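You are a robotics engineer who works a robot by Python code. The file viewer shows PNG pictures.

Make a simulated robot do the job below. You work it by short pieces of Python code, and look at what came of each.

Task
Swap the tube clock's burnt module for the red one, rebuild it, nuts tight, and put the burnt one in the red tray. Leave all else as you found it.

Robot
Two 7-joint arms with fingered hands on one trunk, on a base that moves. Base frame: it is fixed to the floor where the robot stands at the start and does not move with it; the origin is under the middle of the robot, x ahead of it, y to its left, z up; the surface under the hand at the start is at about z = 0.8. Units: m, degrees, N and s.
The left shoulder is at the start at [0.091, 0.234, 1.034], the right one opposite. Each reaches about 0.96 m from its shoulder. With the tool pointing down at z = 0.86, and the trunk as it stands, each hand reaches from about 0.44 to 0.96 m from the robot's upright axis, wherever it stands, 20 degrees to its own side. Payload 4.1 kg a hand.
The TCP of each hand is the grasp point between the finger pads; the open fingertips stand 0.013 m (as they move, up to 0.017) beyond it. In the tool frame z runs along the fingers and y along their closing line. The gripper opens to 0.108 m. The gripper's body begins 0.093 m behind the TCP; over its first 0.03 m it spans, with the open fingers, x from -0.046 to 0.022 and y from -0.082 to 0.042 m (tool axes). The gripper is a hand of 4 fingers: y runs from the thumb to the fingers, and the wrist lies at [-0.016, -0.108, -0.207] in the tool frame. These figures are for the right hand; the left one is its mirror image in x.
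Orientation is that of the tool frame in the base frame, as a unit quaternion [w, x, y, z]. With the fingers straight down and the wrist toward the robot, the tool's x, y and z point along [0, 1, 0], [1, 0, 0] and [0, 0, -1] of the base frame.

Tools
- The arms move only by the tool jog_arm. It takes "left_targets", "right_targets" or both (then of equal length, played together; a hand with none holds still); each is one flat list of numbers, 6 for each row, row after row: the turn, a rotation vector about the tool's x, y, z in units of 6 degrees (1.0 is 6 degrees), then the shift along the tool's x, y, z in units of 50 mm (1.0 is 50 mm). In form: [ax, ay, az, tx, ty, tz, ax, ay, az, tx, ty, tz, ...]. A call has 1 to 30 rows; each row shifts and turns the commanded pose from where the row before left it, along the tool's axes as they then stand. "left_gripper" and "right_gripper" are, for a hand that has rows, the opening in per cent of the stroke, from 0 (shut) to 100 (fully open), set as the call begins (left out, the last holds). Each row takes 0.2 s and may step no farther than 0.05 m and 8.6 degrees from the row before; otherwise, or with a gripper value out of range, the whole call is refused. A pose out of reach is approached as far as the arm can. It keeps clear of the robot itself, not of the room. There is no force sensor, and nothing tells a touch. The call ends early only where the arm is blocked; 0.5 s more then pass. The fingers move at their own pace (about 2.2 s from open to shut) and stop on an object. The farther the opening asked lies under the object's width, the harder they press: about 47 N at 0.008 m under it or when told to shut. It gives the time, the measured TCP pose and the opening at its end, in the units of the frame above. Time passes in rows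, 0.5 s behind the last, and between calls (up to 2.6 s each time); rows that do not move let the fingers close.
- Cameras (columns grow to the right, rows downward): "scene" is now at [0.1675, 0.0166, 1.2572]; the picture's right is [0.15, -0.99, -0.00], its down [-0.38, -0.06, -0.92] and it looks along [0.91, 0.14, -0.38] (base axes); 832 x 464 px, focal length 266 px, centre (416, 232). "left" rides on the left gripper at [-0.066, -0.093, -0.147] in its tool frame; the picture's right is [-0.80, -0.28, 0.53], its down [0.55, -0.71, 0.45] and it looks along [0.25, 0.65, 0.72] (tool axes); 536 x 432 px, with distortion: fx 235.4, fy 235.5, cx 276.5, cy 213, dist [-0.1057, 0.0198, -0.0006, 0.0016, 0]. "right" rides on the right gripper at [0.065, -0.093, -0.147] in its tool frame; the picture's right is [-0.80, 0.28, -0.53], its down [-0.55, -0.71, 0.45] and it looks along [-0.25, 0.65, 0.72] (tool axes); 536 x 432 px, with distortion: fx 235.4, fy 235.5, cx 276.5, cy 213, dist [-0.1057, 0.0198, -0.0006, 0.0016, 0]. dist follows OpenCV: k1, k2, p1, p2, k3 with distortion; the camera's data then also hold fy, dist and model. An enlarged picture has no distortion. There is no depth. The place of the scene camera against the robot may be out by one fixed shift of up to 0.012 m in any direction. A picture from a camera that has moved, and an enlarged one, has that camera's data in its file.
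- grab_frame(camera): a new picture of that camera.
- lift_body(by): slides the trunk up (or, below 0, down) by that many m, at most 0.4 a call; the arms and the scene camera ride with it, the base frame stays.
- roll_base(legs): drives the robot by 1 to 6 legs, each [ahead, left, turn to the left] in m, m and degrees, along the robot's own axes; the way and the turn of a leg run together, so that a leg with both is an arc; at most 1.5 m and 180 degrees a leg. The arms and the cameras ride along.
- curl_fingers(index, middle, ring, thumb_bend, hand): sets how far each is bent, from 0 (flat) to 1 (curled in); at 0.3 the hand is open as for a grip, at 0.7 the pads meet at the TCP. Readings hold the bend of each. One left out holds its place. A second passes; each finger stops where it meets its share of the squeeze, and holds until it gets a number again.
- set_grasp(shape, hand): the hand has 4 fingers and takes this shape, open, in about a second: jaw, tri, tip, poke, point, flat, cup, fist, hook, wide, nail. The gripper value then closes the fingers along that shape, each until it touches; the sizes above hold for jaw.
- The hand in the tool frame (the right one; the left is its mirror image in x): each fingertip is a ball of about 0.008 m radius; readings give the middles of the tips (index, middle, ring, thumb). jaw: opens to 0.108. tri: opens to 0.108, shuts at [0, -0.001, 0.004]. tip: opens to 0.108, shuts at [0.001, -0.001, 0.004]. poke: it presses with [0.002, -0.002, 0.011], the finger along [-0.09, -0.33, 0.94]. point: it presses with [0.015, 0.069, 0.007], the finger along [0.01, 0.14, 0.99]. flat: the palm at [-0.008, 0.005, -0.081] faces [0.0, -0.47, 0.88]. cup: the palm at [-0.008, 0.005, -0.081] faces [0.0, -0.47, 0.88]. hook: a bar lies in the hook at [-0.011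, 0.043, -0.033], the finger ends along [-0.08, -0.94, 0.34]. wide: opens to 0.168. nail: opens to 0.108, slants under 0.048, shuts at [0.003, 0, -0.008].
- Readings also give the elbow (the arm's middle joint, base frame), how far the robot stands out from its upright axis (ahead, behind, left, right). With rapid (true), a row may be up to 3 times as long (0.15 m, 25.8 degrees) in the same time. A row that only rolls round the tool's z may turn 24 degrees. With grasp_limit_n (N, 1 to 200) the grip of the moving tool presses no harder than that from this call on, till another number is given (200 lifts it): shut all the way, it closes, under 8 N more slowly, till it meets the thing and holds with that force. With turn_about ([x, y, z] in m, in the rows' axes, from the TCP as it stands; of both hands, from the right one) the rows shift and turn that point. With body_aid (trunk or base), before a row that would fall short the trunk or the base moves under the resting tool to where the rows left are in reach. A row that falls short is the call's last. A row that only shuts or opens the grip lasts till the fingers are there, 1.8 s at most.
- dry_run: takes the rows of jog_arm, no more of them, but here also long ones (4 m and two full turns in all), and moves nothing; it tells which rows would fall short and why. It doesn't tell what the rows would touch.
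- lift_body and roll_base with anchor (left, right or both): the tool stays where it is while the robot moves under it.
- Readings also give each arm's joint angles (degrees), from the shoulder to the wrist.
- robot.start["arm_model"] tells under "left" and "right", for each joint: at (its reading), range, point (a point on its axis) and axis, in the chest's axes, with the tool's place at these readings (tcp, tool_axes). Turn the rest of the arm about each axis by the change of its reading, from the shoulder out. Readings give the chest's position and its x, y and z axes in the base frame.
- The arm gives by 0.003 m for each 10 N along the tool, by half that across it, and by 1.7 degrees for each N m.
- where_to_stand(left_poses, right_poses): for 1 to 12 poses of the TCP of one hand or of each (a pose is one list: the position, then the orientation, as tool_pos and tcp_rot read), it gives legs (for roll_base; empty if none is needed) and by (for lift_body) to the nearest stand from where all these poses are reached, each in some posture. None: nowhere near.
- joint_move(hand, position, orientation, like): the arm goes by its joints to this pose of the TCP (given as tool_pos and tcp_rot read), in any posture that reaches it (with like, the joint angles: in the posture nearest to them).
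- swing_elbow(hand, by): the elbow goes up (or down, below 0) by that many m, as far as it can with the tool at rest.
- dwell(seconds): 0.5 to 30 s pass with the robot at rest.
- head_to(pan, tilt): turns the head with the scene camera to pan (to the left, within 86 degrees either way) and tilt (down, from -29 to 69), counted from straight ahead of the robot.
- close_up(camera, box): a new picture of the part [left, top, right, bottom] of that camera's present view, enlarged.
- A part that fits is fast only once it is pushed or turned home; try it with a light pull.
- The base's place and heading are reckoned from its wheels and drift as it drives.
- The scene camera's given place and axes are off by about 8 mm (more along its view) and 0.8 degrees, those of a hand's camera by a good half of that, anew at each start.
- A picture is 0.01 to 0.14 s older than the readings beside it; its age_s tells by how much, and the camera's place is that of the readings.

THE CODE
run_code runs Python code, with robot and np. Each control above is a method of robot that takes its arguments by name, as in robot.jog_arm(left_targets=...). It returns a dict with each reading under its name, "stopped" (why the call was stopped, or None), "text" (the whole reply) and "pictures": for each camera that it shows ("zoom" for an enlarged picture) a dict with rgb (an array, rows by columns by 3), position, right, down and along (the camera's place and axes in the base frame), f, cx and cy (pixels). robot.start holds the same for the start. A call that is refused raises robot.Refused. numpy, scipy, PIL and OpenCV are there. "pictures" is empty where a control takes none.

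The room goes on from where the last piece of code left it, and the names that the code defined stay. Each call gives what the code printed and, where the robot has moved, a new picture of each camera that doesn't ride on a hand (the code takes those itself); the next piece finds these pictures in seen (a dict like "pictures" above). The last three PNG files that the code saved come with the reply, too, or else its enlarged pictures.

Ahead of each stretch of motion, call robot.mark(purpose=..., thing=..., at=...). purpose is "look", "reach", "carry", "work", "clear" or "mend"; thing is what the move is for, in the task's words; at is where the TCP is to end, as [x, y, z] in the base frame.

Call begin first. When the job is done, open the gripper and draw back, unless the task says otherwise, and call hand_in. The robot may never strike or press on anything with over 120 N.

Request:
begin()

```text
The code runs in /workdir/runs/start0.
clock: 0.0
left_tool_pos: [0.6729, 0.1935, 1.0173]
left_tcp_rot: [-0.001, 0.707, 0.707, -0.001]
left_opening: 0.1076
left_shape: jaw
left_bend: [0.3, 0.3, 0.3, 0.3]
left_fingertips: [[-0.0093, 0.0609, 0.004], [0.0108, 0.0621, 0.0047], [0.0282, 0.0618, -0.0003], [0.0073, -0.0613, 0.0012]]
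left_joint angles: [75.8, 54.3, -40.3, 111.6, 63.9, -101.5, 62.4]
left_elbow: [0.4044, 0.4553, 1.0442]
right_tool_pos: [0.4843, -0.1953, 1.0033]
right_tcp_rot: [-0.001, 0.707, 0.707, 0.0]
right_opening: 0.1077
right_shape: jaw
right_bend: [0.3, 0.3, 0.3, 0.3]
right_fingertips: [[0.009, 0.0609, 0.0038], [-0.01, 0.0623, 0.004], [-0.0283, 0.0613, 0.0001], [-0.0073, -0.061, 0.0016]]
right_joint angles: [77.8, 69.4, -33.6, 124.3, -99.9, 104.0, -113.3]
right_elbow: [0.3398, -0.5224, 1.0979]
trunk travel left (down, up): [-0.525, 0.415]
robot x, y, heading: [0.0003, -0.0036, 0.2]
stands out: [0.755, 0.289, 0.534, 0.599]
chest position: [0.005, -0.0013, 1.0185]
chest axes: [[1.0, 0.0, -0.0042], [0.0, 1.0, 0.0002], [0.0042, -0.0002, 1.0]]
head pan, tilt: [8.6, 22.3]
at 0 s; pictures: scene
```

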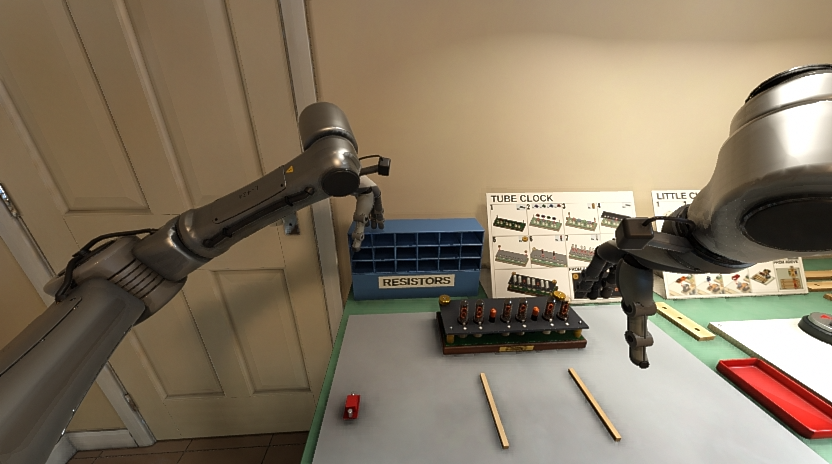

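```python
import os, json
from PIL import Image
print(robot.start.keys())
p=robot.start['pictures']['scene']
print({k:v for k,v in p.items() if k!='rgb'})
print(robot.start['arm_model'])
def save(pic,name):
    Image.fromarray(pic['rgb']).save(name)
r=robot.close_up(camera='scene',box=[480,185,640,305]); z1=r['pictures']['zoom']; save(z1,'a.png'); print({k:v for k,v in z1.items() if k!='rgb'}, z1['rgb'].shape)
r=robot.close_up(camera='scene',box=[430,275,600,370]); z2=r['pictures']['zoom']; save(z2,'b.png')
r=robot.close_up(camera='scene',box=[320,350,640,464]); z3=r['pictures']['zoom']; save(z3,'c.png')
```

```text
dict_keys(['stopped', 'text', 'clock', 'left_tool_pos', 'left_tcp_rot', 'left_opening', 'left_shape', 'left_bend', 'left_fingertips', 'left_joint angles', 'left_elbow', 'right_tool_pos', 'right_tcp_rot', 'right_opening', 'right_shape', 'right_bend', 'right_fingertips', 'right_joint angles', 'right_elbow', 'trunk travel left (down, up)', 'robot x, y, heading', 'stands out', 'chest position', 'chest axes', 'head pan, tilt', 'pictures', 'arm_model'])
{'position': array([0.1675, 0.0166, 1.2572]), 'right': array([ 1.489e-01, -9.889e-01, -8.000e-04]), 'down': array([-0.3783, -0.0562, -0.924 ]), 'along': array([ 0.9136,  0.1379, -0.3825]), 'f': 266.1, 'cx': 416.0, 'cy': 232.0, 'age_s': 0.042}
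{'left': {'at': [75.8, 54.33, -40.26, 111.61, 63.94, -101.52, 62.38], 'range': [[-66.0, 170.0], [-23.0, 147.0], [-147.0, 147.0], [2.0, 144.0], [-164.0, 164.0], [-115.0, 115.0], [-172.0, 172.0]], 'point': [[0.0658, 0.1659, 0.0005], [0.0868, 0.2346, 0.0163], [0.1755, 0.3075, 0.0157], [0.4004, 0.4561, 0.0289], [0.4549, 0.3751, 0.0801], [0.5546, 0.2104, 0.2128], [0.588, 0.2104, 0.1691]], 'axis': [[0.0012, -0.9554, -0.2953], [0.2415, -0.2863, 0.9272], [-0.7728, -0.6346, 0.0053], [0.2918, -0.3628, -0.885], [-0.2394, 0.8681, -0.4348], [-0.7037, -0.4637, -0.5383], [-0.6077, 0.0001, 0.7942]], 'slides': [False, False, False, False, False, False, False], 'tcp': [0.6643, 0.1942, 0.0067], 'tool_axes': [[0.0, 1.0, -0.0002], [1.0, 0.0, 0.0074], [0.0074, -0.0002, -1.0]]}, 'right': {'at': [77.83, 69.38, -33.62, 124.33, -99.92, 103.95, -113.35], 'range': [[-66.0, 170.0], [-23.0, 147.0], [-147.0, 147.0], [2.0, 144.0], [-164.0, 164.0], [-115.0, 115.0], [-172.0, 172.0]], 'point': [[0.0658, -0.1654, 0.0006], [0.0869, -0.2339, 0.0171], [0.1557, -0.325, 0.0301], [0.3352, -0.5206, 0.0789], [0.3782, -0.4375, 0.1373], [0.3662, -0.2117, 0.1963], [0.3996, -0.2116, 0.1526]], 'axis': [[-0.0012, -0.9553, 0.2957], [-0.2069, -0.2891, -0.9347], [0.5988, -0.7929, 0.1127], [-0.5297, -0.2866, 0.7983], [0.1583, 0.8913, 0.425], [-0.7296, 0.3956, -0.5578], [0.6075, 0.0003, -0.7943]], 'slides': [False, False, False, False, False, False, False], 'tcp': [0.4758, -0.1954, -0.0099], 'tool_axes': [[-0.0008, 1.0, -0.0002], [1.0, 0.0008, 0.0071], [0.0071, -0.0002, -1.0]]}}
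{'position': array([0.1675, 0.0166, 1.2572]), 'right': array([ 1.489e-01, -9.889e-01, -8.000e-04]), 'down': array([-0.3783, -0.0562, -0.924 ]), 'along': array([ 0.9136,  0.1379, -0.3825]), 'f': 1028.7, 'cx': -140.8, 'cy': 181.7, 'age_s': 0.042} (464, 832, 3)
at 0 s; pictures: a.png, b.png, c.png
```

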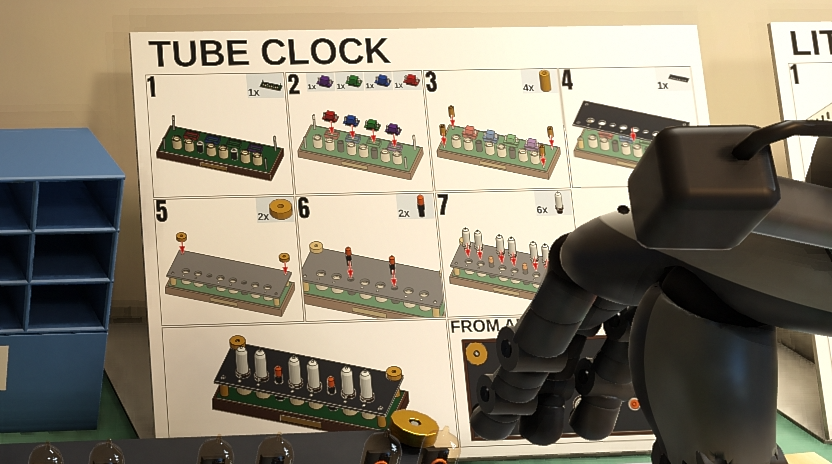

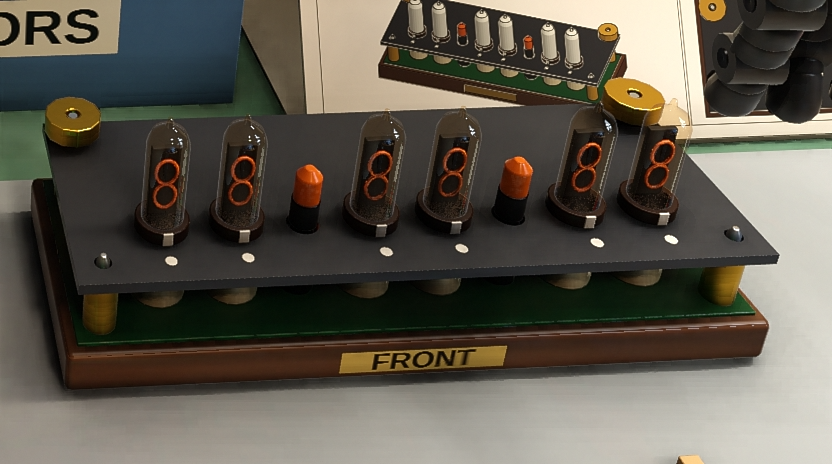

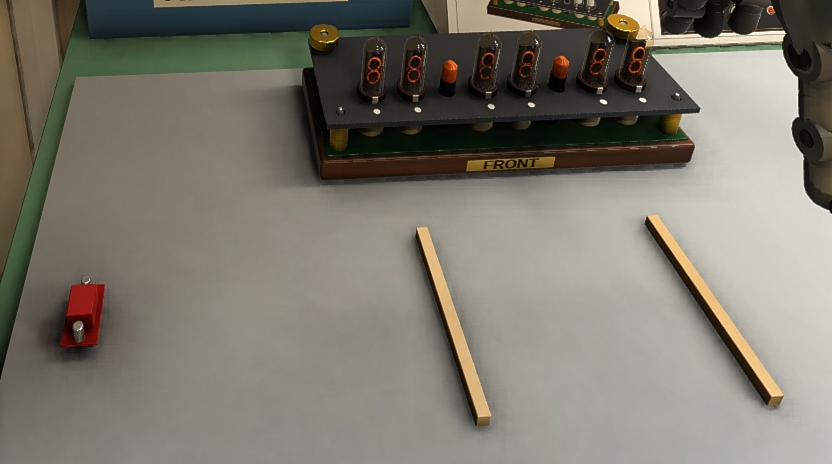

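```python
def zoom(box,name=None,cam='scene'):
    r=robot.close_up(camera=cam,box=[float(b) for b in box]); z=r['pictures']['zoom']
    if name: save(z,name)
    return z
za=zoom([486,200,566,245],'a.png')
zb=zoom([550,198,640,248],'b.png')
zc=zoom([488,232,590,272],'c.png')
print(za['f'])
```

```text
2743.3
at 0 s; pictures: a.png, b.png, c.png
```

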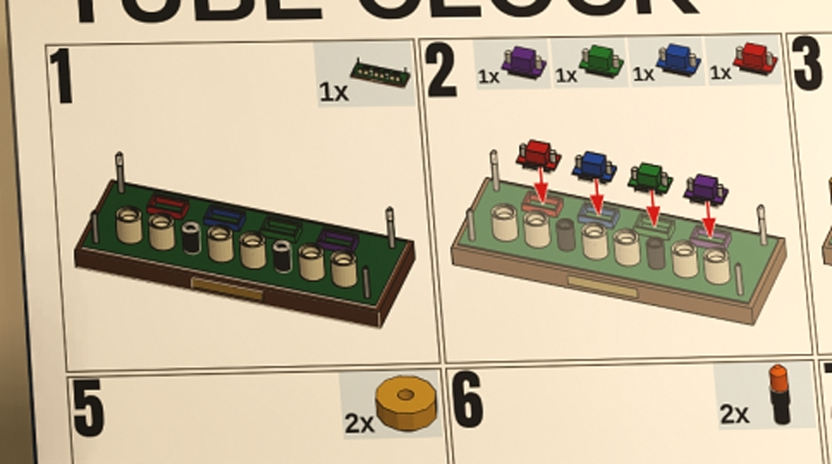

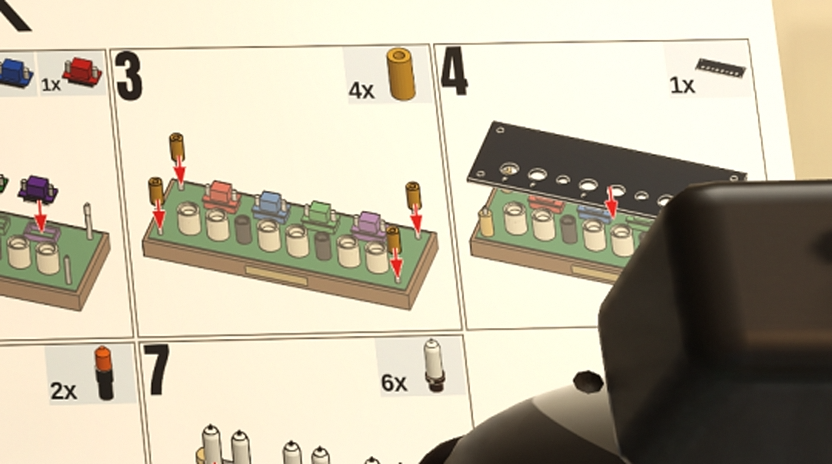

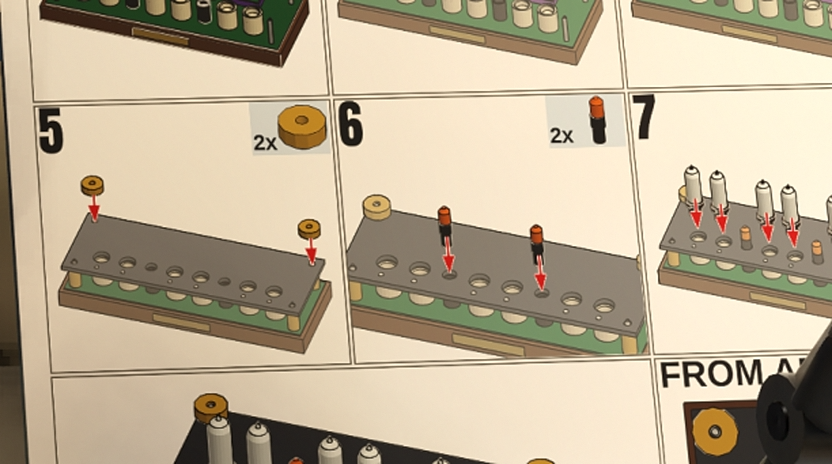

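```python
za=zoom([435,290,515,360],'a.png')
zb=zoom([515,288,595,356],'b.png')
zc=zoom([325,385,385,425],'c.png')
```

```text
at 0 s; pictures: a.png, b.png, c.png
```

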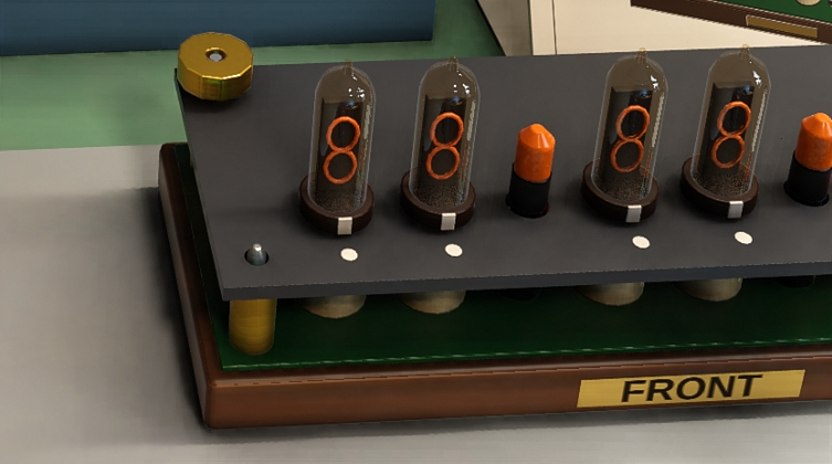

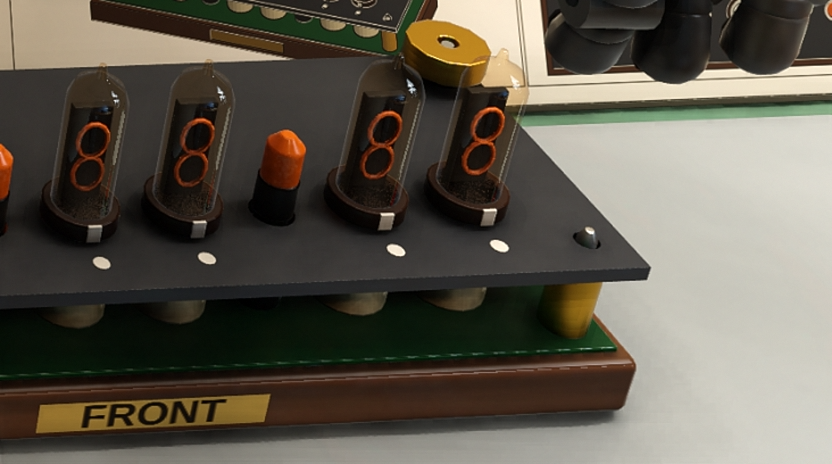

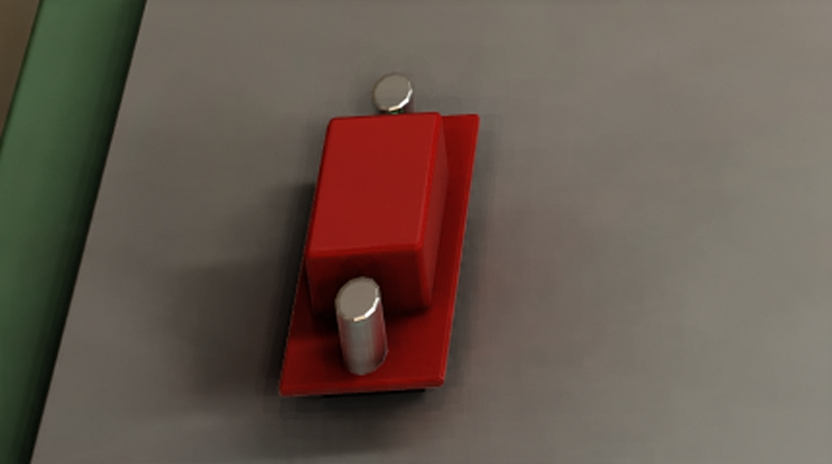

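```python
for c,n in (('left','a.png'),('right','b.png')):
    r=robot.grab_frame(camera=c); p=r['pictures'][c]; save(p,n); print({k:v for k,v in p.items() if k!='rgb'})
zc=zoom([560,230,640,300],'c.png')
```

```text
{'position': array([0.5807, 0.1279, 1.1674]), 'right': array([-0.2839, -0.7977, -0.532 ]), 'down': array([-0.7064,  0.5492, -0.4466]), 'along': array([ 0.6484,  0.249 , -0.7194]), 'f': 235.4, 'cx': 276.5, 'cy': 213.0, 'fy': 235.5, 'dist': array([-0.1057,  0.0198, -0.0006,  0.0016,  0.    ]), 'model': 'radial', 'age_s': 0.015}
{'position': array([ 0.3911, -0.131 ,  1.151 ]), 'right': array([ 0.2852, -0.7976,  0.5315]), 'down': array([-0.7059, -0.55  , -0.4464]), 'along': array([ 0.6483, -0.248 , -0.7199]), 'f': 235.4, 'cx': 276.5, 'cy': 213.0, 'fy': 235.5, 'dist': array([-0.1057,  0.0198, -0.0006,  0.0016,  0.    ]), 'model': 'radial', 'age_s': 0.037}
at 0 s; pictures: a.png, b.png, c.png
```

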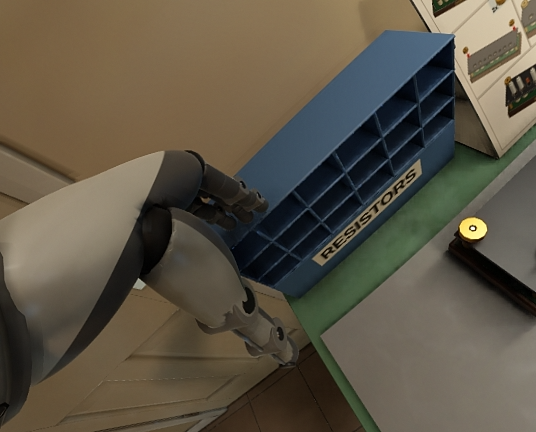

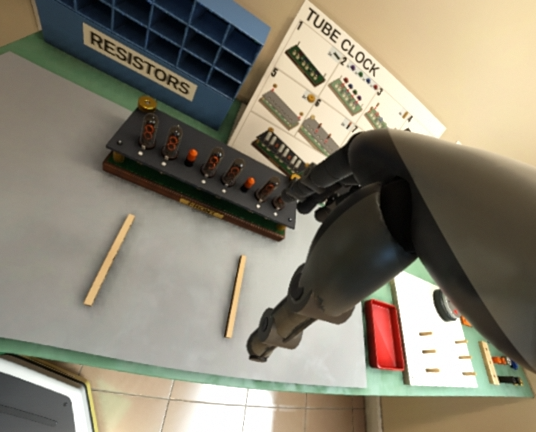

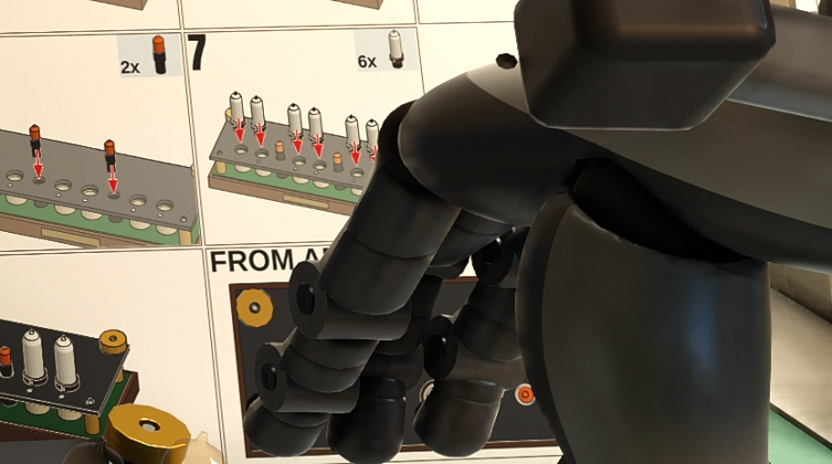

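```python
R0=robot.grab_frame(camera='right')['pictures']['right']
zr1=zoom([95,85,310,250],'a.png','right')
zr2=zoom([235,0,450,180],'b.png','right')
zr3=zoom([350,260,536,400],'c.png','right')
for z in (zr1,zr2,zr3): print({k:v for k,v in z.items() if k!='rgb'}, z['rgb'].shape)
```

```text
{'position': array([ 0.3911, -0.131 ,  1.151 ]), 'right': array([ 0.2852, -0.7976,  0.5315]), 'down': array([-0.7059, -0.55  , -0.4464]), 'along': array([ 0.6483, -0.248 , -0.7199]), 'f': 536.7, 'cx': 457.3, 'cy': 332.2, 'age_s': 0.037} (434, 536, 3)
{'position': array([ 0.3911, -0.131 ,  1.151 ]), 'right': array([ 0.2852, -0.7976,  0.5315]), 'down': array([-0.7059, -0.55  , -0.4464]), 'along': array([ 0.6483, -0.248 , -0.7199]), 'f': 489.5, 'cx': 111.2, 'cy': 502.7, 'age_s': 0.037} (434, 536, 3)
{'position': array([ 0.3911, -0.131 ,  1.151 ]), 'right': array([ 0.2852, -0.7976,  0.5315]), 'down': array([-0.7059, -0.55  , -0.4464]), 'along': array([ 0.6483, -0.248 , -0.7199]), 'f': 560.2, 'cx': -177.3, 'cy': -98.1, 'age_s': 0.037} (434, 536, 3)
at 0 s; pictures: a.png, b.png, c.png
```

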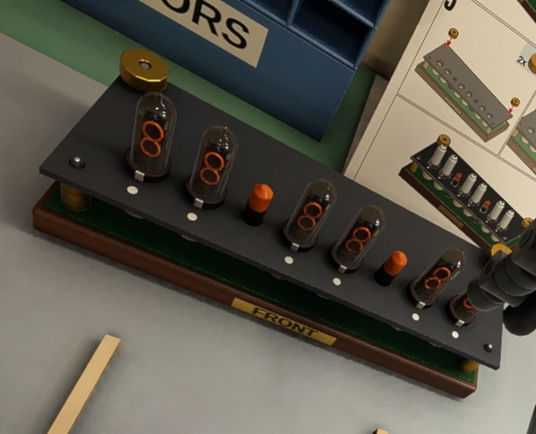

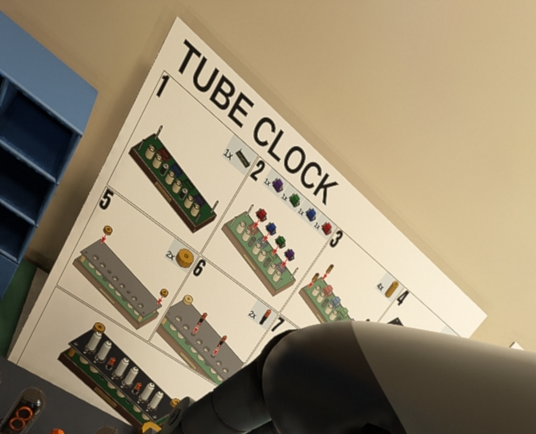

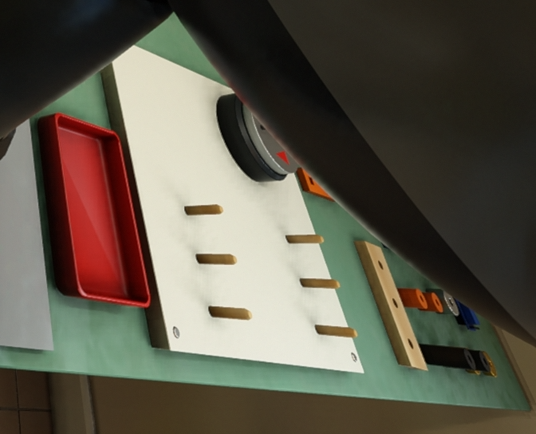

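```python
import cv2
from scipy.spatial.transform import Rotation as Rot
from scipy.optimize import least_squares
np.set_printoptions(precision=4,suppress=True,linewidth=160)
def camR(p): 
    M=np.array([p['right'],p['down'],p['along']]).T
    U,S,Vt=np.linalg.svd(M); return U@Vt
def ray(p,u,v):
    if 'dist' in p and p['dist'] is not None:
        K=np.array([[p['f'],0,p['cx']],[0,p.get('fy',p['f']),p['cy']],[0,0,1.]])
        x=cv2.undistortPoints(np.array([[[u,v]]],float),K,np.array(p['dist']))[0,0]
    else: x=np.array([(u-p['cx'])/p['f'],(v-p['cy'])/p['f']])
    d=camR(p)@np.array([x[0],x[1],1]); return np.array(p['position']),d/np.linalg.norm(d)
def proj(p,P):
    X=(np.atleast_2d(P)-p['position'])@camR(p)
    x=X[:,:2]/X[:,2:]
    if 'dist' in p and p['dist'] is not None:
        k1,k2,p1,p2,k3=p['dist']; r2=(x**2).sum(1); a,b=x[:,0],x[:,1]
        s=1+k1*r2+k2*r2**2
        x=np.c_[a*s+2*p1*a*b+p2*(r2+2*a*a),b*s+p1*(r2+2*b*b)+2*p2*a*b]
    o=np.c_[x[:,0]*p['f']+p['cx'],x[:,1]*p.get('fy',p['f'])+p['cy']]
    return o[0] if np.ndim(P)==1 else o
def onz(p,u,v,z):
    o,d=ray(p,u,v); return o+d*(z-o[2])/d[2]
def tri(*obs):
    A=np.zeros((3,3)); b=np.zeros(3); rs=[]
    for p,u,v in obs:
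        o,d=ray(p,u,v); M=np.eye(3)-np.outer(d,d); A+=M; b+=M@o; rs.append((o,M))
    X=np.linalg.solve(A,b); return X,[round(float(np.linalg.norm(M@(X-o))),4) for o,M in rs]
print('pin FL',tri((z2,103,256),(zr1,76,159)))
print('pin FR',tri((z2,735,229),(zr1,489,347)))
print('nut L',tri((z2,73,113),(zr1,145,65)))
for i,(a,b) in enumerate([((171,261),(132,190)),((248,257),(192,216)),((386,251),(289,260)),((461,248),(337,281)),((597,242),(416,317)),((671,239),(455,335))]):
    print('dot',i,tri((z2,*a),(zr1,*b)))
print('plate FL',tri((z2,77,286),(zr1,39,168)))
print('plate FR',tri((z2,779,256),(zr1,500,366)))
print('lamp1',tri((z2,309,166),(zr1,264,185)))
print('lamp2',tri((z2,517,158),(zr1,401,253)))
print('base FL bot',tri((z2,68,388),(zr1,34,226)))
print('dowel1 far',tri((z3,422,228),(R0,131,215)), tri((z3,483,418),(R0,88,303)))
print('dowel2 far',tri((z3,652,216),(R0,243,256)), tri((z3,775,397),(R0,229,336)))
```

```text
pin FL (array([0.5817, 0.0095, 0.8841]), [0.0019, 0.0019])
pin FR (array([ 0.6388, -0.2488,  0.8831]), [0.0012, 0.0012])
nut L (array([0.6582, 0.0259, 0.8952]), [0.0021, 0.0021])
dot 0 (array([ 0.5873, -0.0178,  0.8802]), [0.0019, 0.0019])
dot 1 (array([ 0.5948, -0.0487,  0.88  ]), [0.0017, 0.0017])
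dot 2 (array([ 0.608 , -0.1049,  0.879 ]), [0.0016, 0.0016])
dot 3 (array([ 0.6157, -0.1359,  0.8782]), [0.0013, 0.0013])
dot 4 (array([ 0.6283, -0.1926,  0.8779]), [0.0013, 0.0013])
dot 5 (array([ 0.6342, -0.2233,  0.8785]), [0.0012, 0.0012])
plate FL (array([0.5686, 0.0188, 0.879 ]), [0.0024, 0.0024])
plate FR (array([ 0.6391, -0.2676,  0.8719]), [0.0004, 0.0004])
lamp1 (array([ 0.6191, -0.072 ,  0.9093]), [0.0013, 0.0013])
lamp2 (array([ 0.6408, -0.1591,  0.907 ]), [0.001, 0.001])
base FL bot (array([0.565 , 0.0203, 0.8297]), [0.0019, 0.0019])
dowel1 far (array([ 0.5283, -0.0516,  0.8347]), [0.0021, 0.0021]) (array([ 0.4167, -0.0769,  0.8283]), [0.0024, 0.0024])
dowel2 far (array([ 0.5645, -0.2146,  0.8339]), [0.0014, 0.0014]) (array([ 0.4546, -0.2435,  0.8258]), [0.0023, 0.0023])
at 0 s; pictures: none, as the robot has not moved
```

```python
S0=robot.start['pictures']['scene']
robot.mark(purpose='look',thing='tube clock and the mat',at=[0.4843,-0.1953,1.0033])
r=robot.head_to(pan=-8,tilt=40)
print(r['text'])
print(r.keys())
S1=r['pictures']['scene']; print({k:v for k,v in S1.items() if k!='rgb'})
d=robot.dry_run(right_targets=[0,0,1,0.5,0,0, 1,0,0,0,0.5,0]); print(d)
```

```text
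clock: 1.2
left_tool_pos: [0.6731, 0.1931, 1.0174]
left_tcp_rot: [-0.001, 0.707, 0.707, -0.001]
left_opening: 0.1076
left_shape: jaw
left_bend: [0.3, 0.3, 0.3, 0.3]
left_fingertips: [[-0.0093, 0.0609, 0.004], [0.0108, 0.0621, 0.0047], [0.0282, 0.0618, -0.0003], [0.0073, -0.0613, 0.0012]]
left_joint angles: [75.9, 54.3, -40.3, 111.5, 64.0, -101.6, 62.4]
left_elbow: [0.4036, 0.4561, 1.0473]
right_tool_pos: [0.4845, -0.1957, 1.0034]
right_tcp_rot: [-0.001, 0.707, 0.707, 0.0]
right_opening: 0.1077
right_shape: jaw
right_bend: [0.3, 0.3, 0.3, 0.3]
right_fingertips: [[0.009, 0.0609, 0.0038], [-0.01, 0.0623, 0.004], [-0.0283, 0.0613, 0.0001], [-0.0073, -0.061, 0.0016]]
right_joint angles: [77.8, 69.4, -33.6, 124.3, -99.9, 103.9, -113.5]
right_elbow: [0.3375, -0.524, 1.0953]
trunk travel left (down, up): [-0.525, 0.415]
robot x, y, heading: [0.0003, -0.0036, 0.2]
stands out: [0.755, 0.289, 0.534, 0.599]
chest position: [0.005, -0.0013, 1.0185]
chest axes: [[1.0, 0.0, -0.0042], [0.0, 1.0, 0.0002], [0.0042, -0.0002, 1.0]]
head pan, tilt: [-7.9, 40.0]
dict_keys(['stopped', 'text', 'clock', 'left_tool_pos', 'left_tcp_rot', 'left_opening', 'left_shape', 'left_bend', 'left_fingertips', 'left_joint angles', 'left_elbow', 'right_tool_pos', 'right_tcp_rot', 'right_opening', 'right_shape', 'right_bend', 'right_fingertips', 'right_joint angles', 'right_elbow', 'trunk travel left (down, up)', 'robot x, y, heading', 'stands out', 'chest position', 'chest axes', 'head pan, tilt', 'pictures'])
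Traceback (most recent call last):
  File "code7", line 7, in <module>
    S1=r['pictures']['scene']; print({k:v for k,v in S1.items() if k!='rgb'})
       ~~~~~~~~~~~~~^^^^^^^^^
KeyError: 'scene'
at 1 s; pictures: scene
```

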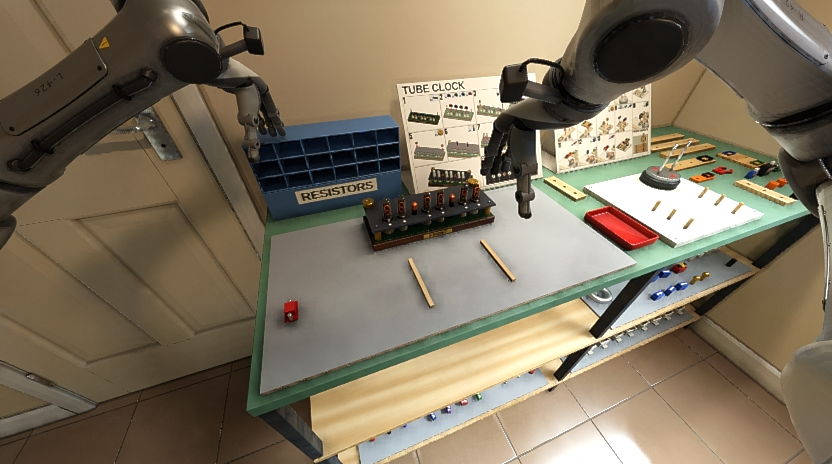

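```python
last=r
S1=seen['scene']; print({k:v for k,v in S1.items() if k!='rgb'})
d=robot.dry_run(right_targets=[0,0,1,0.5,0,0, 1,0,0,0,0.5,0]); print(d)
s1a=zoom([355,175,505,258],'a.png')
s1b=zoom([560,180,700,270],'b.png')
s1c=zoom([250,220,550,400],'c.png')
```

```text
{'position': array([ 0.1564, -0.0144,  1.2237]), 'right': array([-0.1377, -0.9905,  0.0003]), 'down': array([-0.6393,  0.0886, -0.7639]), 'along': array([ 0.7566, -0.1054, -0.6454]), 'f': 266.1, 'cx': 416.0, 'cy': 232.0, 'age_s': 0.019}
{'stopped': None, 'text': 'every row is in reach\nright fingertips at the last pose, as now bent (base frame): [[0.569, -0.171, 0.994], [0.568, -0.19, 0.994], [0.566, -0.207, 0.998], [0.447, -0.174, 1.009]]', 'every row is in reach': '', 'right fingertips at the last pose, as now bent (base frame)': [[0.569, -0.171, 0.994], [0.568, -0.19, 0.994], [0.566, -0.207, 0.998], [0.447, -0.174, 1.009]], 'pictures': {}}
at 1 s; pictures: scene, a.png, b.png, c.png
```

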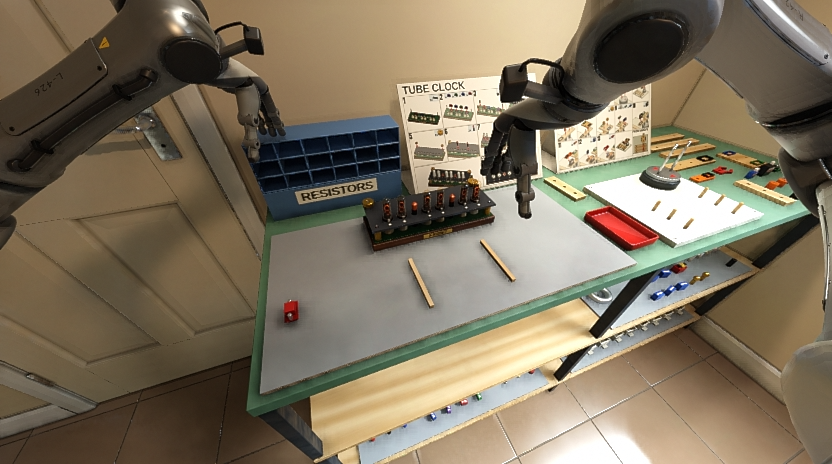

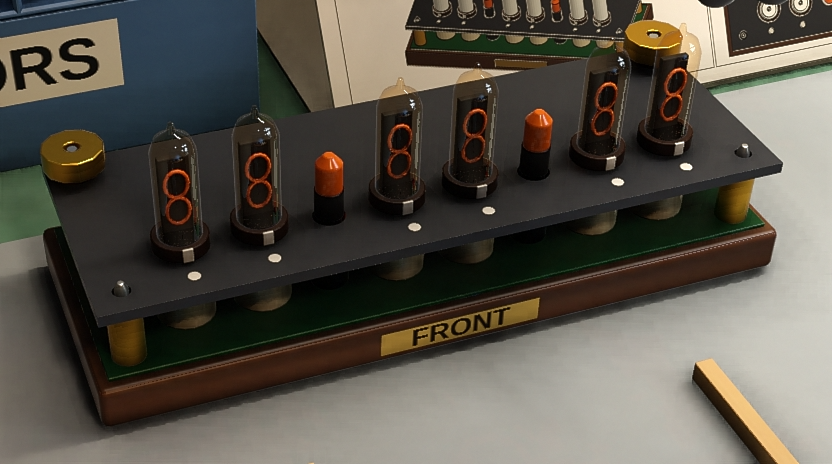

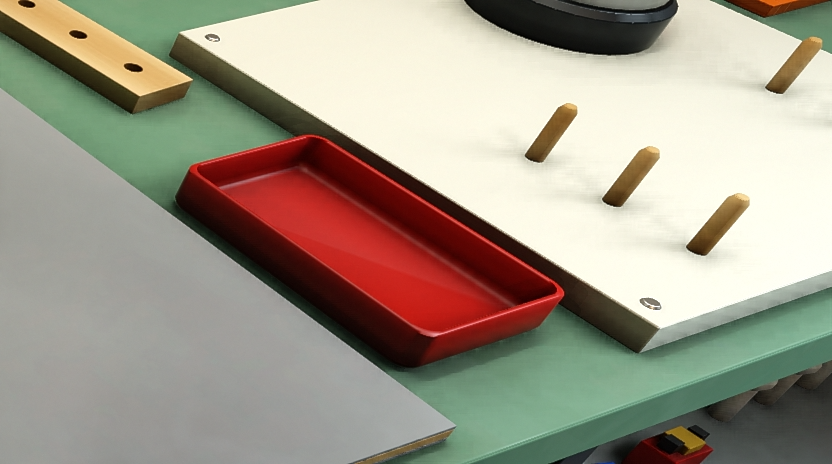

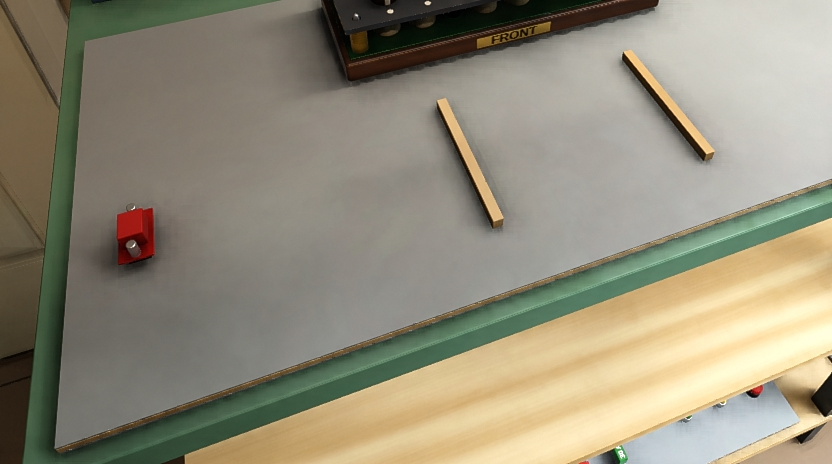

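```python
for n,uv in dict(matBL=(85,41),matFL=(57,447),mod=(133,225),d1far=(441,100),d1near=(498,222),d2far=(627,52),d2near=(710,154)).items():
    print(n,onz(s1c,*uv,0.822 if 'mat' in n else 0.83))
for uv in [(192,165),(315,137),(562,290),(425,335)]: print('tray',onz(s1b,*uv,0.84))
print('mat FR',onz(s1b,454,428,0.822), tri((s1b,454,428),(zr3,53,349)))
print('tray',tri((s1b,425,337),(zr3,80,299)),tri((s1b,564,290),(zr3,150,306)),tri((s1b,190,166),(zr3,55,113)))
AM=robot.start['arm_model']
def fk(hand,q):
    m=AM[hand]; R=np.eye(3); t=np.zeros(3); axes=[];pts=[]
    for i in range(7):
        a=np.array(m['axis'][i]); a=a/np.linalg.norm(a); p=np.array(m['point'][i])
        axes.append(R@a); pts.append(R@p+t)
        Ri=Rot.from_rotvec(a*np.radians(q[i]-m['at'][i])).as_matrix()
        t=R@(p-Ri@p)+t; R=R@Ri
    return R@np.array(m['tcp'])+t, R@np.array(m['tool_axes']).T, np.array(axes),np.array(pts)
def Q2R(q): return Rot.from_quat([q[1],q[2],q[3],q[0]]).as_matrix()
def R2Q(R):
    q=Rot.from_matrix(R).as_quat(); return [float(q[3]),float(q[0]),float(q[1]),float(q[2])]
Rdown=np.array([[0,1,0],[1,0,0],[0,0,-1.]]).T
def Ryaw(y,pitch=0,roll=0):
    return Rot.from_euler('z',y,degrees=True).as_matrix()@Rdown@Rot.from_euler('xy',[pitch,roll],degrees=True).as_matrix()
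chest0=np.array([0.0085,-0.001,1.0135])
def ik(hand,P,R,q0,dz=0,w=0.003):
    rng=np.array(AM[hand]['range']); c=chest0+[0,0,dz]; mid=rng.mean(1); half=(rng[:,1]-rng[:,0])/2
    def f(q):
        p,Rr,_,_=fk(hand,q)
        return np.r_[(p+c-P)*10,Rot.from_matrix(Rr@R.T).as_rotvec(),w*((q-mid)/half)**3]
    s=least_squares(f,np.clip(q0,rng[:,0]+1.1,rng[:,1]-1.1),bounds=(rng[:,0]+1,rng[:,1]-1),x_scale=50)
    e=f(s.x); return s.x,np.linalg.norm(e[:3])/10,np.degrees(np.linalg.norm(e[3:6]))
for dz in (0,0.1,0.2,0.3):
  for hand,P in (('right',[0.715,-0.232,0.89]),('right',[0.658,0.026,0.89]),('left',[0.658,0.026,0.89])):
    res=[]
    for sg in (1,-1):
        q=np.array(AM[hand]['at']); y=0
        q,e1,e2=ik(hand,np.array(P),Ryaw(0),q,dz); q00=q.copy()
        while abs(y)<200:
            q2,e1,e2=ik(hand,np.array(P),Ryaw(y+sg*10),q,dz)
            if e1>0.001 or e2>0.5: break
            q=q2;y+=sg*10
        res.append((y,np.round(q)))
    print(dz,hand,P,np.round(q00),res)
```

```text
matBL [0.6591 0.2507 0.822 ]
matFL [0.319  0.1763 0.822 ]
mod [0.4491 0.1628 0.83  ]
d1far [ 0.5354 -0.0542  0.83  ]
d1near [ 0.418  -0.0784  0.83  ]
d2far [ 0.5701 -0.2192  0.83  ]
d2near [ 0.4538 -0.2432  0.83  ]
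tray [ 0.6241 -0.5021  0.84  ]
tray [ 0.6373 -0.5762  0.84  ]
tray [ 0.5189 -0.6018  0.84  ]
tray [ 0.5015 -0.5229  0.84  ]
mat FR [ 0.4669 -0.5174  0.822 ] (array([ 0.4691, -0.5217,  0.8197]), [0.0009, 0.0009])
tray (array([ 0.5   , -0.5221,  0.8412]), [0.001, 0.001]) (array([ 0.5228, -0.6092,  0.8359]), [0.0002, 0.0002]) (array([ 0.6285, -0.5048,  0.8351]), [0.0013, 0.0013])
0 right [0.715, -0.232, 0.89] [  95.   66.  -87.   87. -100.   59. -132.] [(20, array([  85.,   67.,  -76.,   84.,  -90.,   55., -162.])), (-140, array([ 106.,   26., -140.,   27.,  -44.,  114.,  -36.]))]
0 right [0.658, 0.026, 0.89] [ 109.   37.  -93.   87. -102.   67. -102.] [(50, array([  90.,   43.,  -73.,   82.,  -88.,   56., -171.])), (-120, array([ 114.,    1., -144.,   25.,  -31.,  114.,  -35.]))]
0 left [0.658, 0.026, 0.89] [ 99.  46. -89. 114.  63. -75.  96.] [(130, array([ 121.,    6., -131.,   50.,  152., -106.,  171.])), (-200, array([ 114.,    7., -127.,   35.,  161., -114., -164.]))]
0.1 right [0.715, -0.232, 0.89] [  88.   62.  -90.   88. -109.   52. -125.] [(20, array([  81.,   65.,  -85.,   84.,  -95.,   43., -158.])), (-150, array([  94.,   22., -130.,   18.,  -49.,  114.,  -26.]))]
0.1 right [0.658, 0.026, 0.89] [ 102.   33.  -96.   88. -112.   63.  -94.] [(50, array([  87.,   41.,  -83.,   83.,  -92.,   44., -168.])), (-130, array([ 102.,   -3., -145.,   15.,  -30.,  114.,  -25.]))]
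0.1 left [0.658, 0.026, 0.89] [ 86.  42. -88. 113.  49. -76.  98.] [(130, array([ 114.,    1., -137.,   50.,  154.,  -97.,  171.])), (-200, array([  96.,   13.,  -89.,   45.,  124., -114., -148.]))]
0.2 right [0.715, -0.232, 0.89] [  81.   57.  -93.   85. -118.   45. -118.] [(20, array([  78.,   60.,  -94.,   81.,  -99.,   32., -154.])), (-140, array([  83.,   19., -104.,   14.,  -79.,  109.,  -32.]))]
0.2 right [0.658, 0.026, 0.89] [  94.   28. -100.   85. -121.   59.  -88.] [(50, array([  83.,   37.,  -93.,   79.,  -94.,   33., -167.])), (-120, array([  88.,   -9.,  -82.,    4., -104.,  112.,  -34.]))]
0.2 left [0.658, 0.026, 0.89] [ 71.  37. -85. 107.  35. -77.  95.] [(130, array([ 104.,   -5., -141.,   42.,  152.,  -92.,  171.])), (-200, array([  86.,    6.,  -86.,   36.,  113., -111., -153.]))]
0.3 right [0.715, -0.232, 0.89] [  73.   51.  -94.   78. -127.   39. -113.] [(20, array([  74.,   52., -102.,   72., -102.,   21., -151.])), (-120, array([ 76.,  16., -98.,  17., -96.,  96., -44.]))]
0.3 right [0.658, 0.026, 0.89] [  86.   22. -103.   77. -129.   55.  -85.] [(50, array([  77.,   31.,  -99.,   71.,  -95.,   24., -169.])), (-100, array([  80.,  -11.,  -80.,    6., -118.,   99.,  -46.]))]
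0.3 left [0.658, 0.026, 0.89] [ 54.  29. -77.  96.  21. -75.  86.] [(130, array([  80.,  -10., -108.,   18.,  108., -103.,  171.])), (-150, array([  72.,    9.,  -66.,   33.,  106.,  -95., -116.]))]
at 1 s; pictures: none, as the robot has not moved
```

```python
robot.mark(purpose='reach',thing='rightmost tube of the clock',at=[0.648,-0.22,0.91])
r=robot.set_grasp(shape='tri',hand='right'); last=r
print({k:v for k,v in r.items() if k.startswith('right')})
s2=zoom([455,90,575,230],'a.png')
p=robot.grab_frame(camera='right')['pictures']['right']; save(p,'b.png')
```

```text
{'right_tool_pos': [0.4844, -0.1957, 1.0035], 'right_tcp_rot': [-0.001, 0.707, 0.707, 0.0], 'right_opening': 0.1054, 'right_shape': 'tri', 'right_bend': [0.3, 0.3, 0.93, 0.31], 'right_fingertips': [[0.01, 0.0612, 0.0041], [-0.01, 0.0623, 0.004], [-0.0268, -0.0082, -0.0547], [-0.0073, -0.061, 0.0016]], 'right_joint angles': [77.8, 69.4, -33.6, 124.3, -99.9, 103.9, -113.4], 'right_elbow': [0.3375, -0.524, 1.0953]}
at 2 s; pictures: scene, a.png, b.png
```

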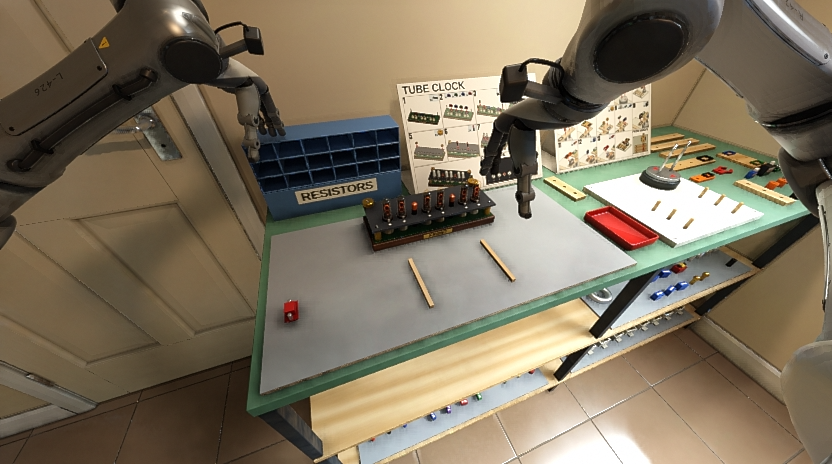

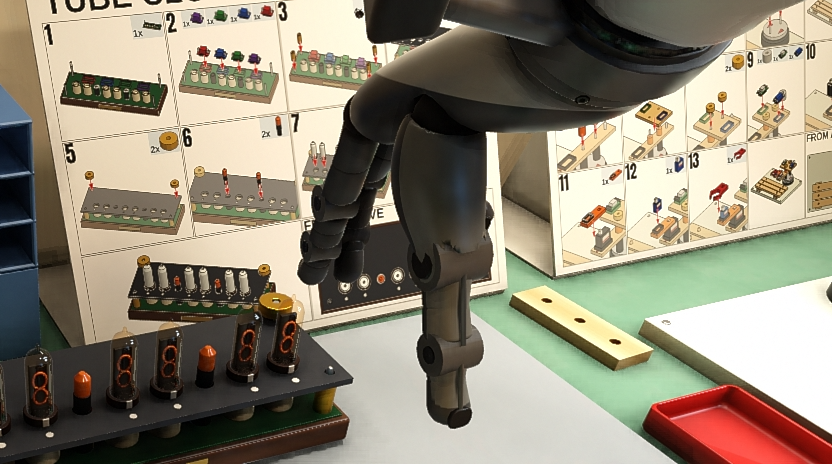

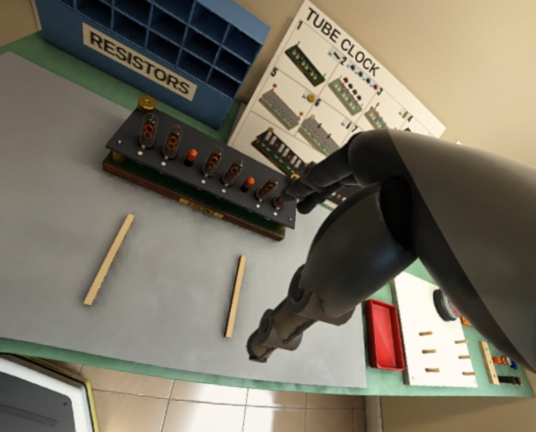

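```python
import pickle
from scipy.spatial.transform import Slerp
def meas(hand,r=None):
    r=r or last
    return np.array(r[hand+'_tool_pos']),Q2R(r[hand+'_tcp_rot'])
cmd={h:(np.array(robot.start[h+'_tool_pos']),Rdown.copy()) for h in ('left','right')}
LOG=[]
def rows_from(P0,R0,poses):
    out=[]
    for P,R in poses:
        rv=Rot.from_matrix(R0.T@R).as_rotvec(degrees=True)/6; t=R0.T@(P-P0)/0.05
        out+=list(map(float,rv))+list(map(float,t)); P0,R0=P,R
    return out
def path(P0,R0,wps,step=0.04,ang=7.5,ease=True,minrows=1):
    # wps: list of (P,R[,step]); polyline sampled with eased ends
    Ps=[P0]+[np.array(w[0],float) for w in wps]; Rs=[R0]+[w[1] for w in wps]
    c=[max(np.linalg.norm(Ps[i+1]-Ps[i])/(wps[i][2] if len(wps[i])>2 else step),np.degrees(Rot.from_matrix(Rs[i].T@Rs[i+1]).magnitude())/ang,1e-6) for i in range(len(wps))]
    poses=[]
    for i,ci in enumerate(c):
        e0=ease and i==0 and ci>2; e1=ease and i==len(c)-1 and ci>2
        n=max(minrows,int(np.ceil(ci+0.5*e0+0.5*e1-1e-9))); w=np.ones(n)
        if e0: w[0]=0.5
        if e1: w[-1]=0.5
        s=np.cumsum(w)/w.sum(); sl=Slerp([0,1],Rot.from_matrix([Rs[i],Rs[i+1]]))
        for k in s: poses.append((Ps[i]+(Ps[i+1]-Ps[i])*k, sl(min(k,1)).as_matrix()))
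    return poses
def show(hand,r=None):
    r=r or last; P,R=meas(hand,r); Pc,Rc=cmd[hand]
    print(hand,'t',r['clock'],'P',P,'err mm',np.round((P-Pc)*1000,1),'rot err',np.round(Rot.from_matrix(R@Rc.T).as_rotvec(degrees=True),2),'open',r[hand+'_opening'],'stop',r['stopped'])
    print('   tips',r[hand+'_fingertips'],'q',r[hand+'_joint angles'],'chest',r['chest position'])
def play(hand,poses,grip=None,limit=None,quiet=False,**kw):
    global last
    for i in range(0,len(poses),30):
        ch=poses[i:i+30]
        a={hand+'_targets':rows_from(*cmd[hand],ch)}
        if grip is not None and i==0: a[hand+'_gripper']=float(grip)
        if limit is not None and i==0: a['grasp_limit_n']=float(limit)
        r=robot.jog_arm(**a,**kw); last=r; cmd[hand]=(ch[-1][0].copy(),ch[-1][1].copy())
        LOG.append((hand,cmd[hand],{k:v for k,v in r.items() if k!='pictures'}))
        if r['stopped']: print('STOPPED',r['stopped'],r['text']); show(hand); raise RuntimeError('stopped')
    if not quiet: show(hand)
    return r
def go(hand,wps,grip=None,limit=None,step=0.04,ang=7.5,hold=0,quiet=False,**kw):
    poses=path(*cmd[hand],wps,step,ang); poses+= [poses[-1]]*hold
    return play(hand,poses,grip,limit,quiet,**kw)
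def dry(hand,wps,start=None):
    poses=path(*cmd[hand],wps,0.1,20,False)
    return robot.dry_run(**{hand+'_targets':rows_from(*cmd[hand],poses)})['text']
def setgrip(hand,g,limit=None,quiet=False): return play(hand,[cmd[hand]],g,limit,quiet)
def pct(w): return float(np.clip(w/0.108*100,0,100))
def tips(hand,r=None):
    r=r or last; P,R=meas(hand,r); return np.array(r[hand+'_fingertips'])@R.T+P
def zoomat(cam,P,half,name=None,aspect=None):
    p=robot.grab_frame(camera=cam)['pictures'][cam]; u,v=proj(p,np.array(P,float)); H,W=p['rgb'].shape[:2]
    hv=half*H/W
    u=np.clip(u,half,W-half); v=np.clip(v,hv,H-hv)
    z=zoom([u-half,v-hv,u+half,v+hv],name,cam); z['cam']=cam
    return z
YAW=12.7
RC=Ryaw(YAW)
robot.mark(purpose='reach',thing='rightmost tube of the clock',at=[0.652,-0.219,0.97])
print(dry('right',[([0.652,-0.219,0.97],RC)]))
r=go('right',[([0.652,-0.219,0.97],RC)],grip=pct(0.045))
print(r['pictures'].keys())
R1=robot.grab_frame(camera='right')['pictures']['right']; save(R1,'a.png')
r1a=zoomat('right',[0.652,-0.219,0.91],70,'b.png')
s3=zoomat('scene',[0.652,-0.2,0.93],70,'c.png')
```

```text
every row is in reach
right fingertips at the last pose, as now bent (base frame): [[0.708, -0.196, 0.967], [0.714, -0.215, 0.967], [0.649, -0.247, 1.026], [0.593, -0.239, 0.969]]
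right t 4.6 P [ 0.6517 -0.2184  0.9724] err mm [-0.3  0.6  2.4] rot err [-0.16 -0.02  0.21] open 0.0449 stop None
   tips [[0.0095, 0.0301, 0.0046], [-0.0091, 0.0294, 0.0038], [-0.0269, -0.0086, -0.0586], [-0.0036, -0.0296, 0.0028]] q [73.5, 64.6, -41.3, 96.3, -105.8, 83.4, -148.1] chest [0.0053, -0.0009, 1.02]
dict_keys([])
at 5 s; pictures: scene, a.png, b.png, c.png
```

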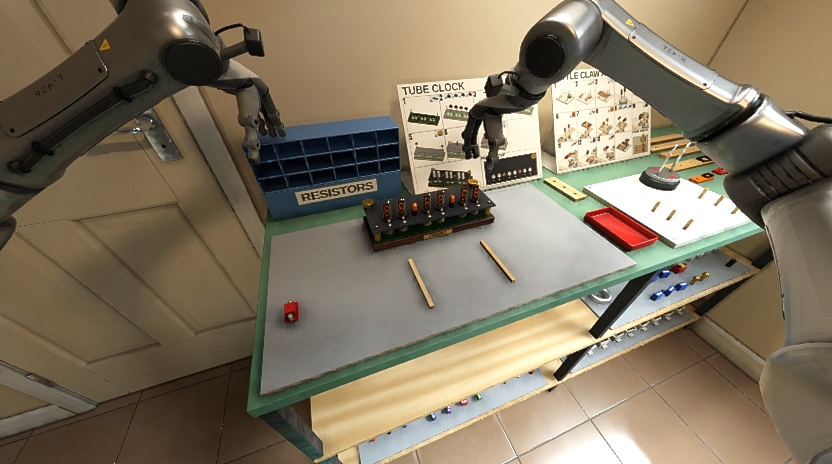

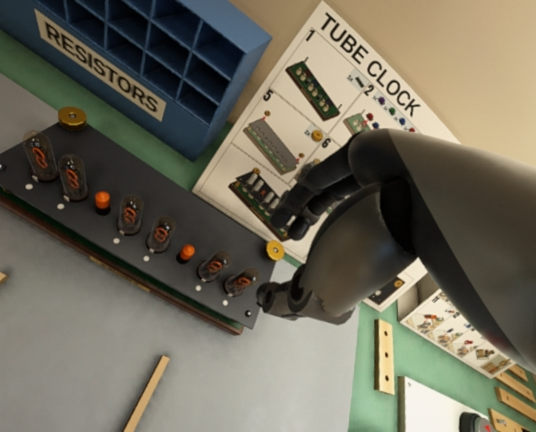

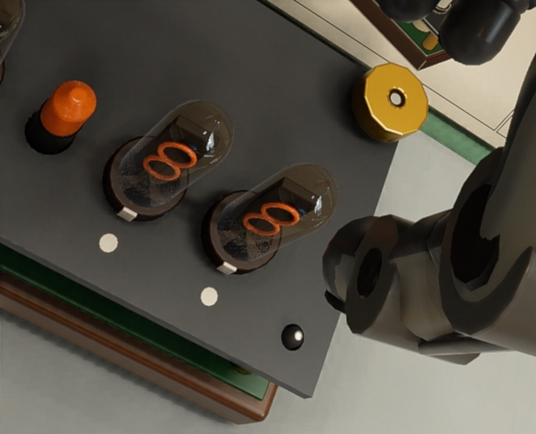

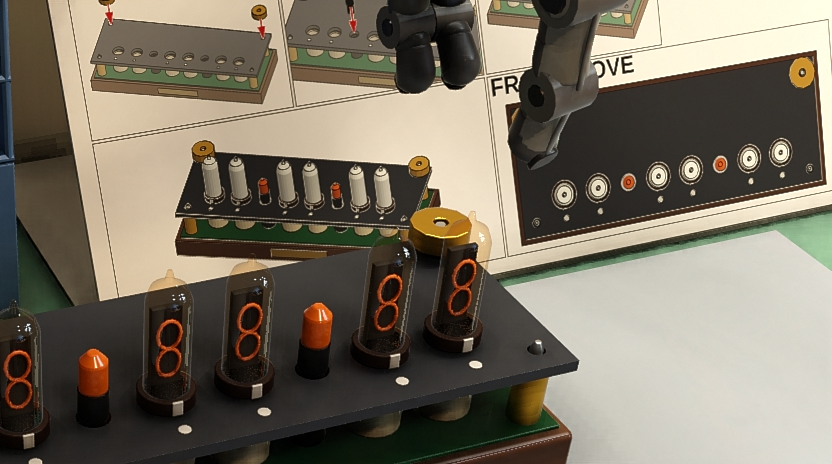

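```python
r1b=zoomat('right',[0.639,-0.16,0.89],44,'a.png')
r1c=zoom([0,95,180,241],'b.png','right')
s4=zoom([478,145,548,190],'c.png')
```

```text
at 5 s; pictures: a.png, b.png, c.png
```

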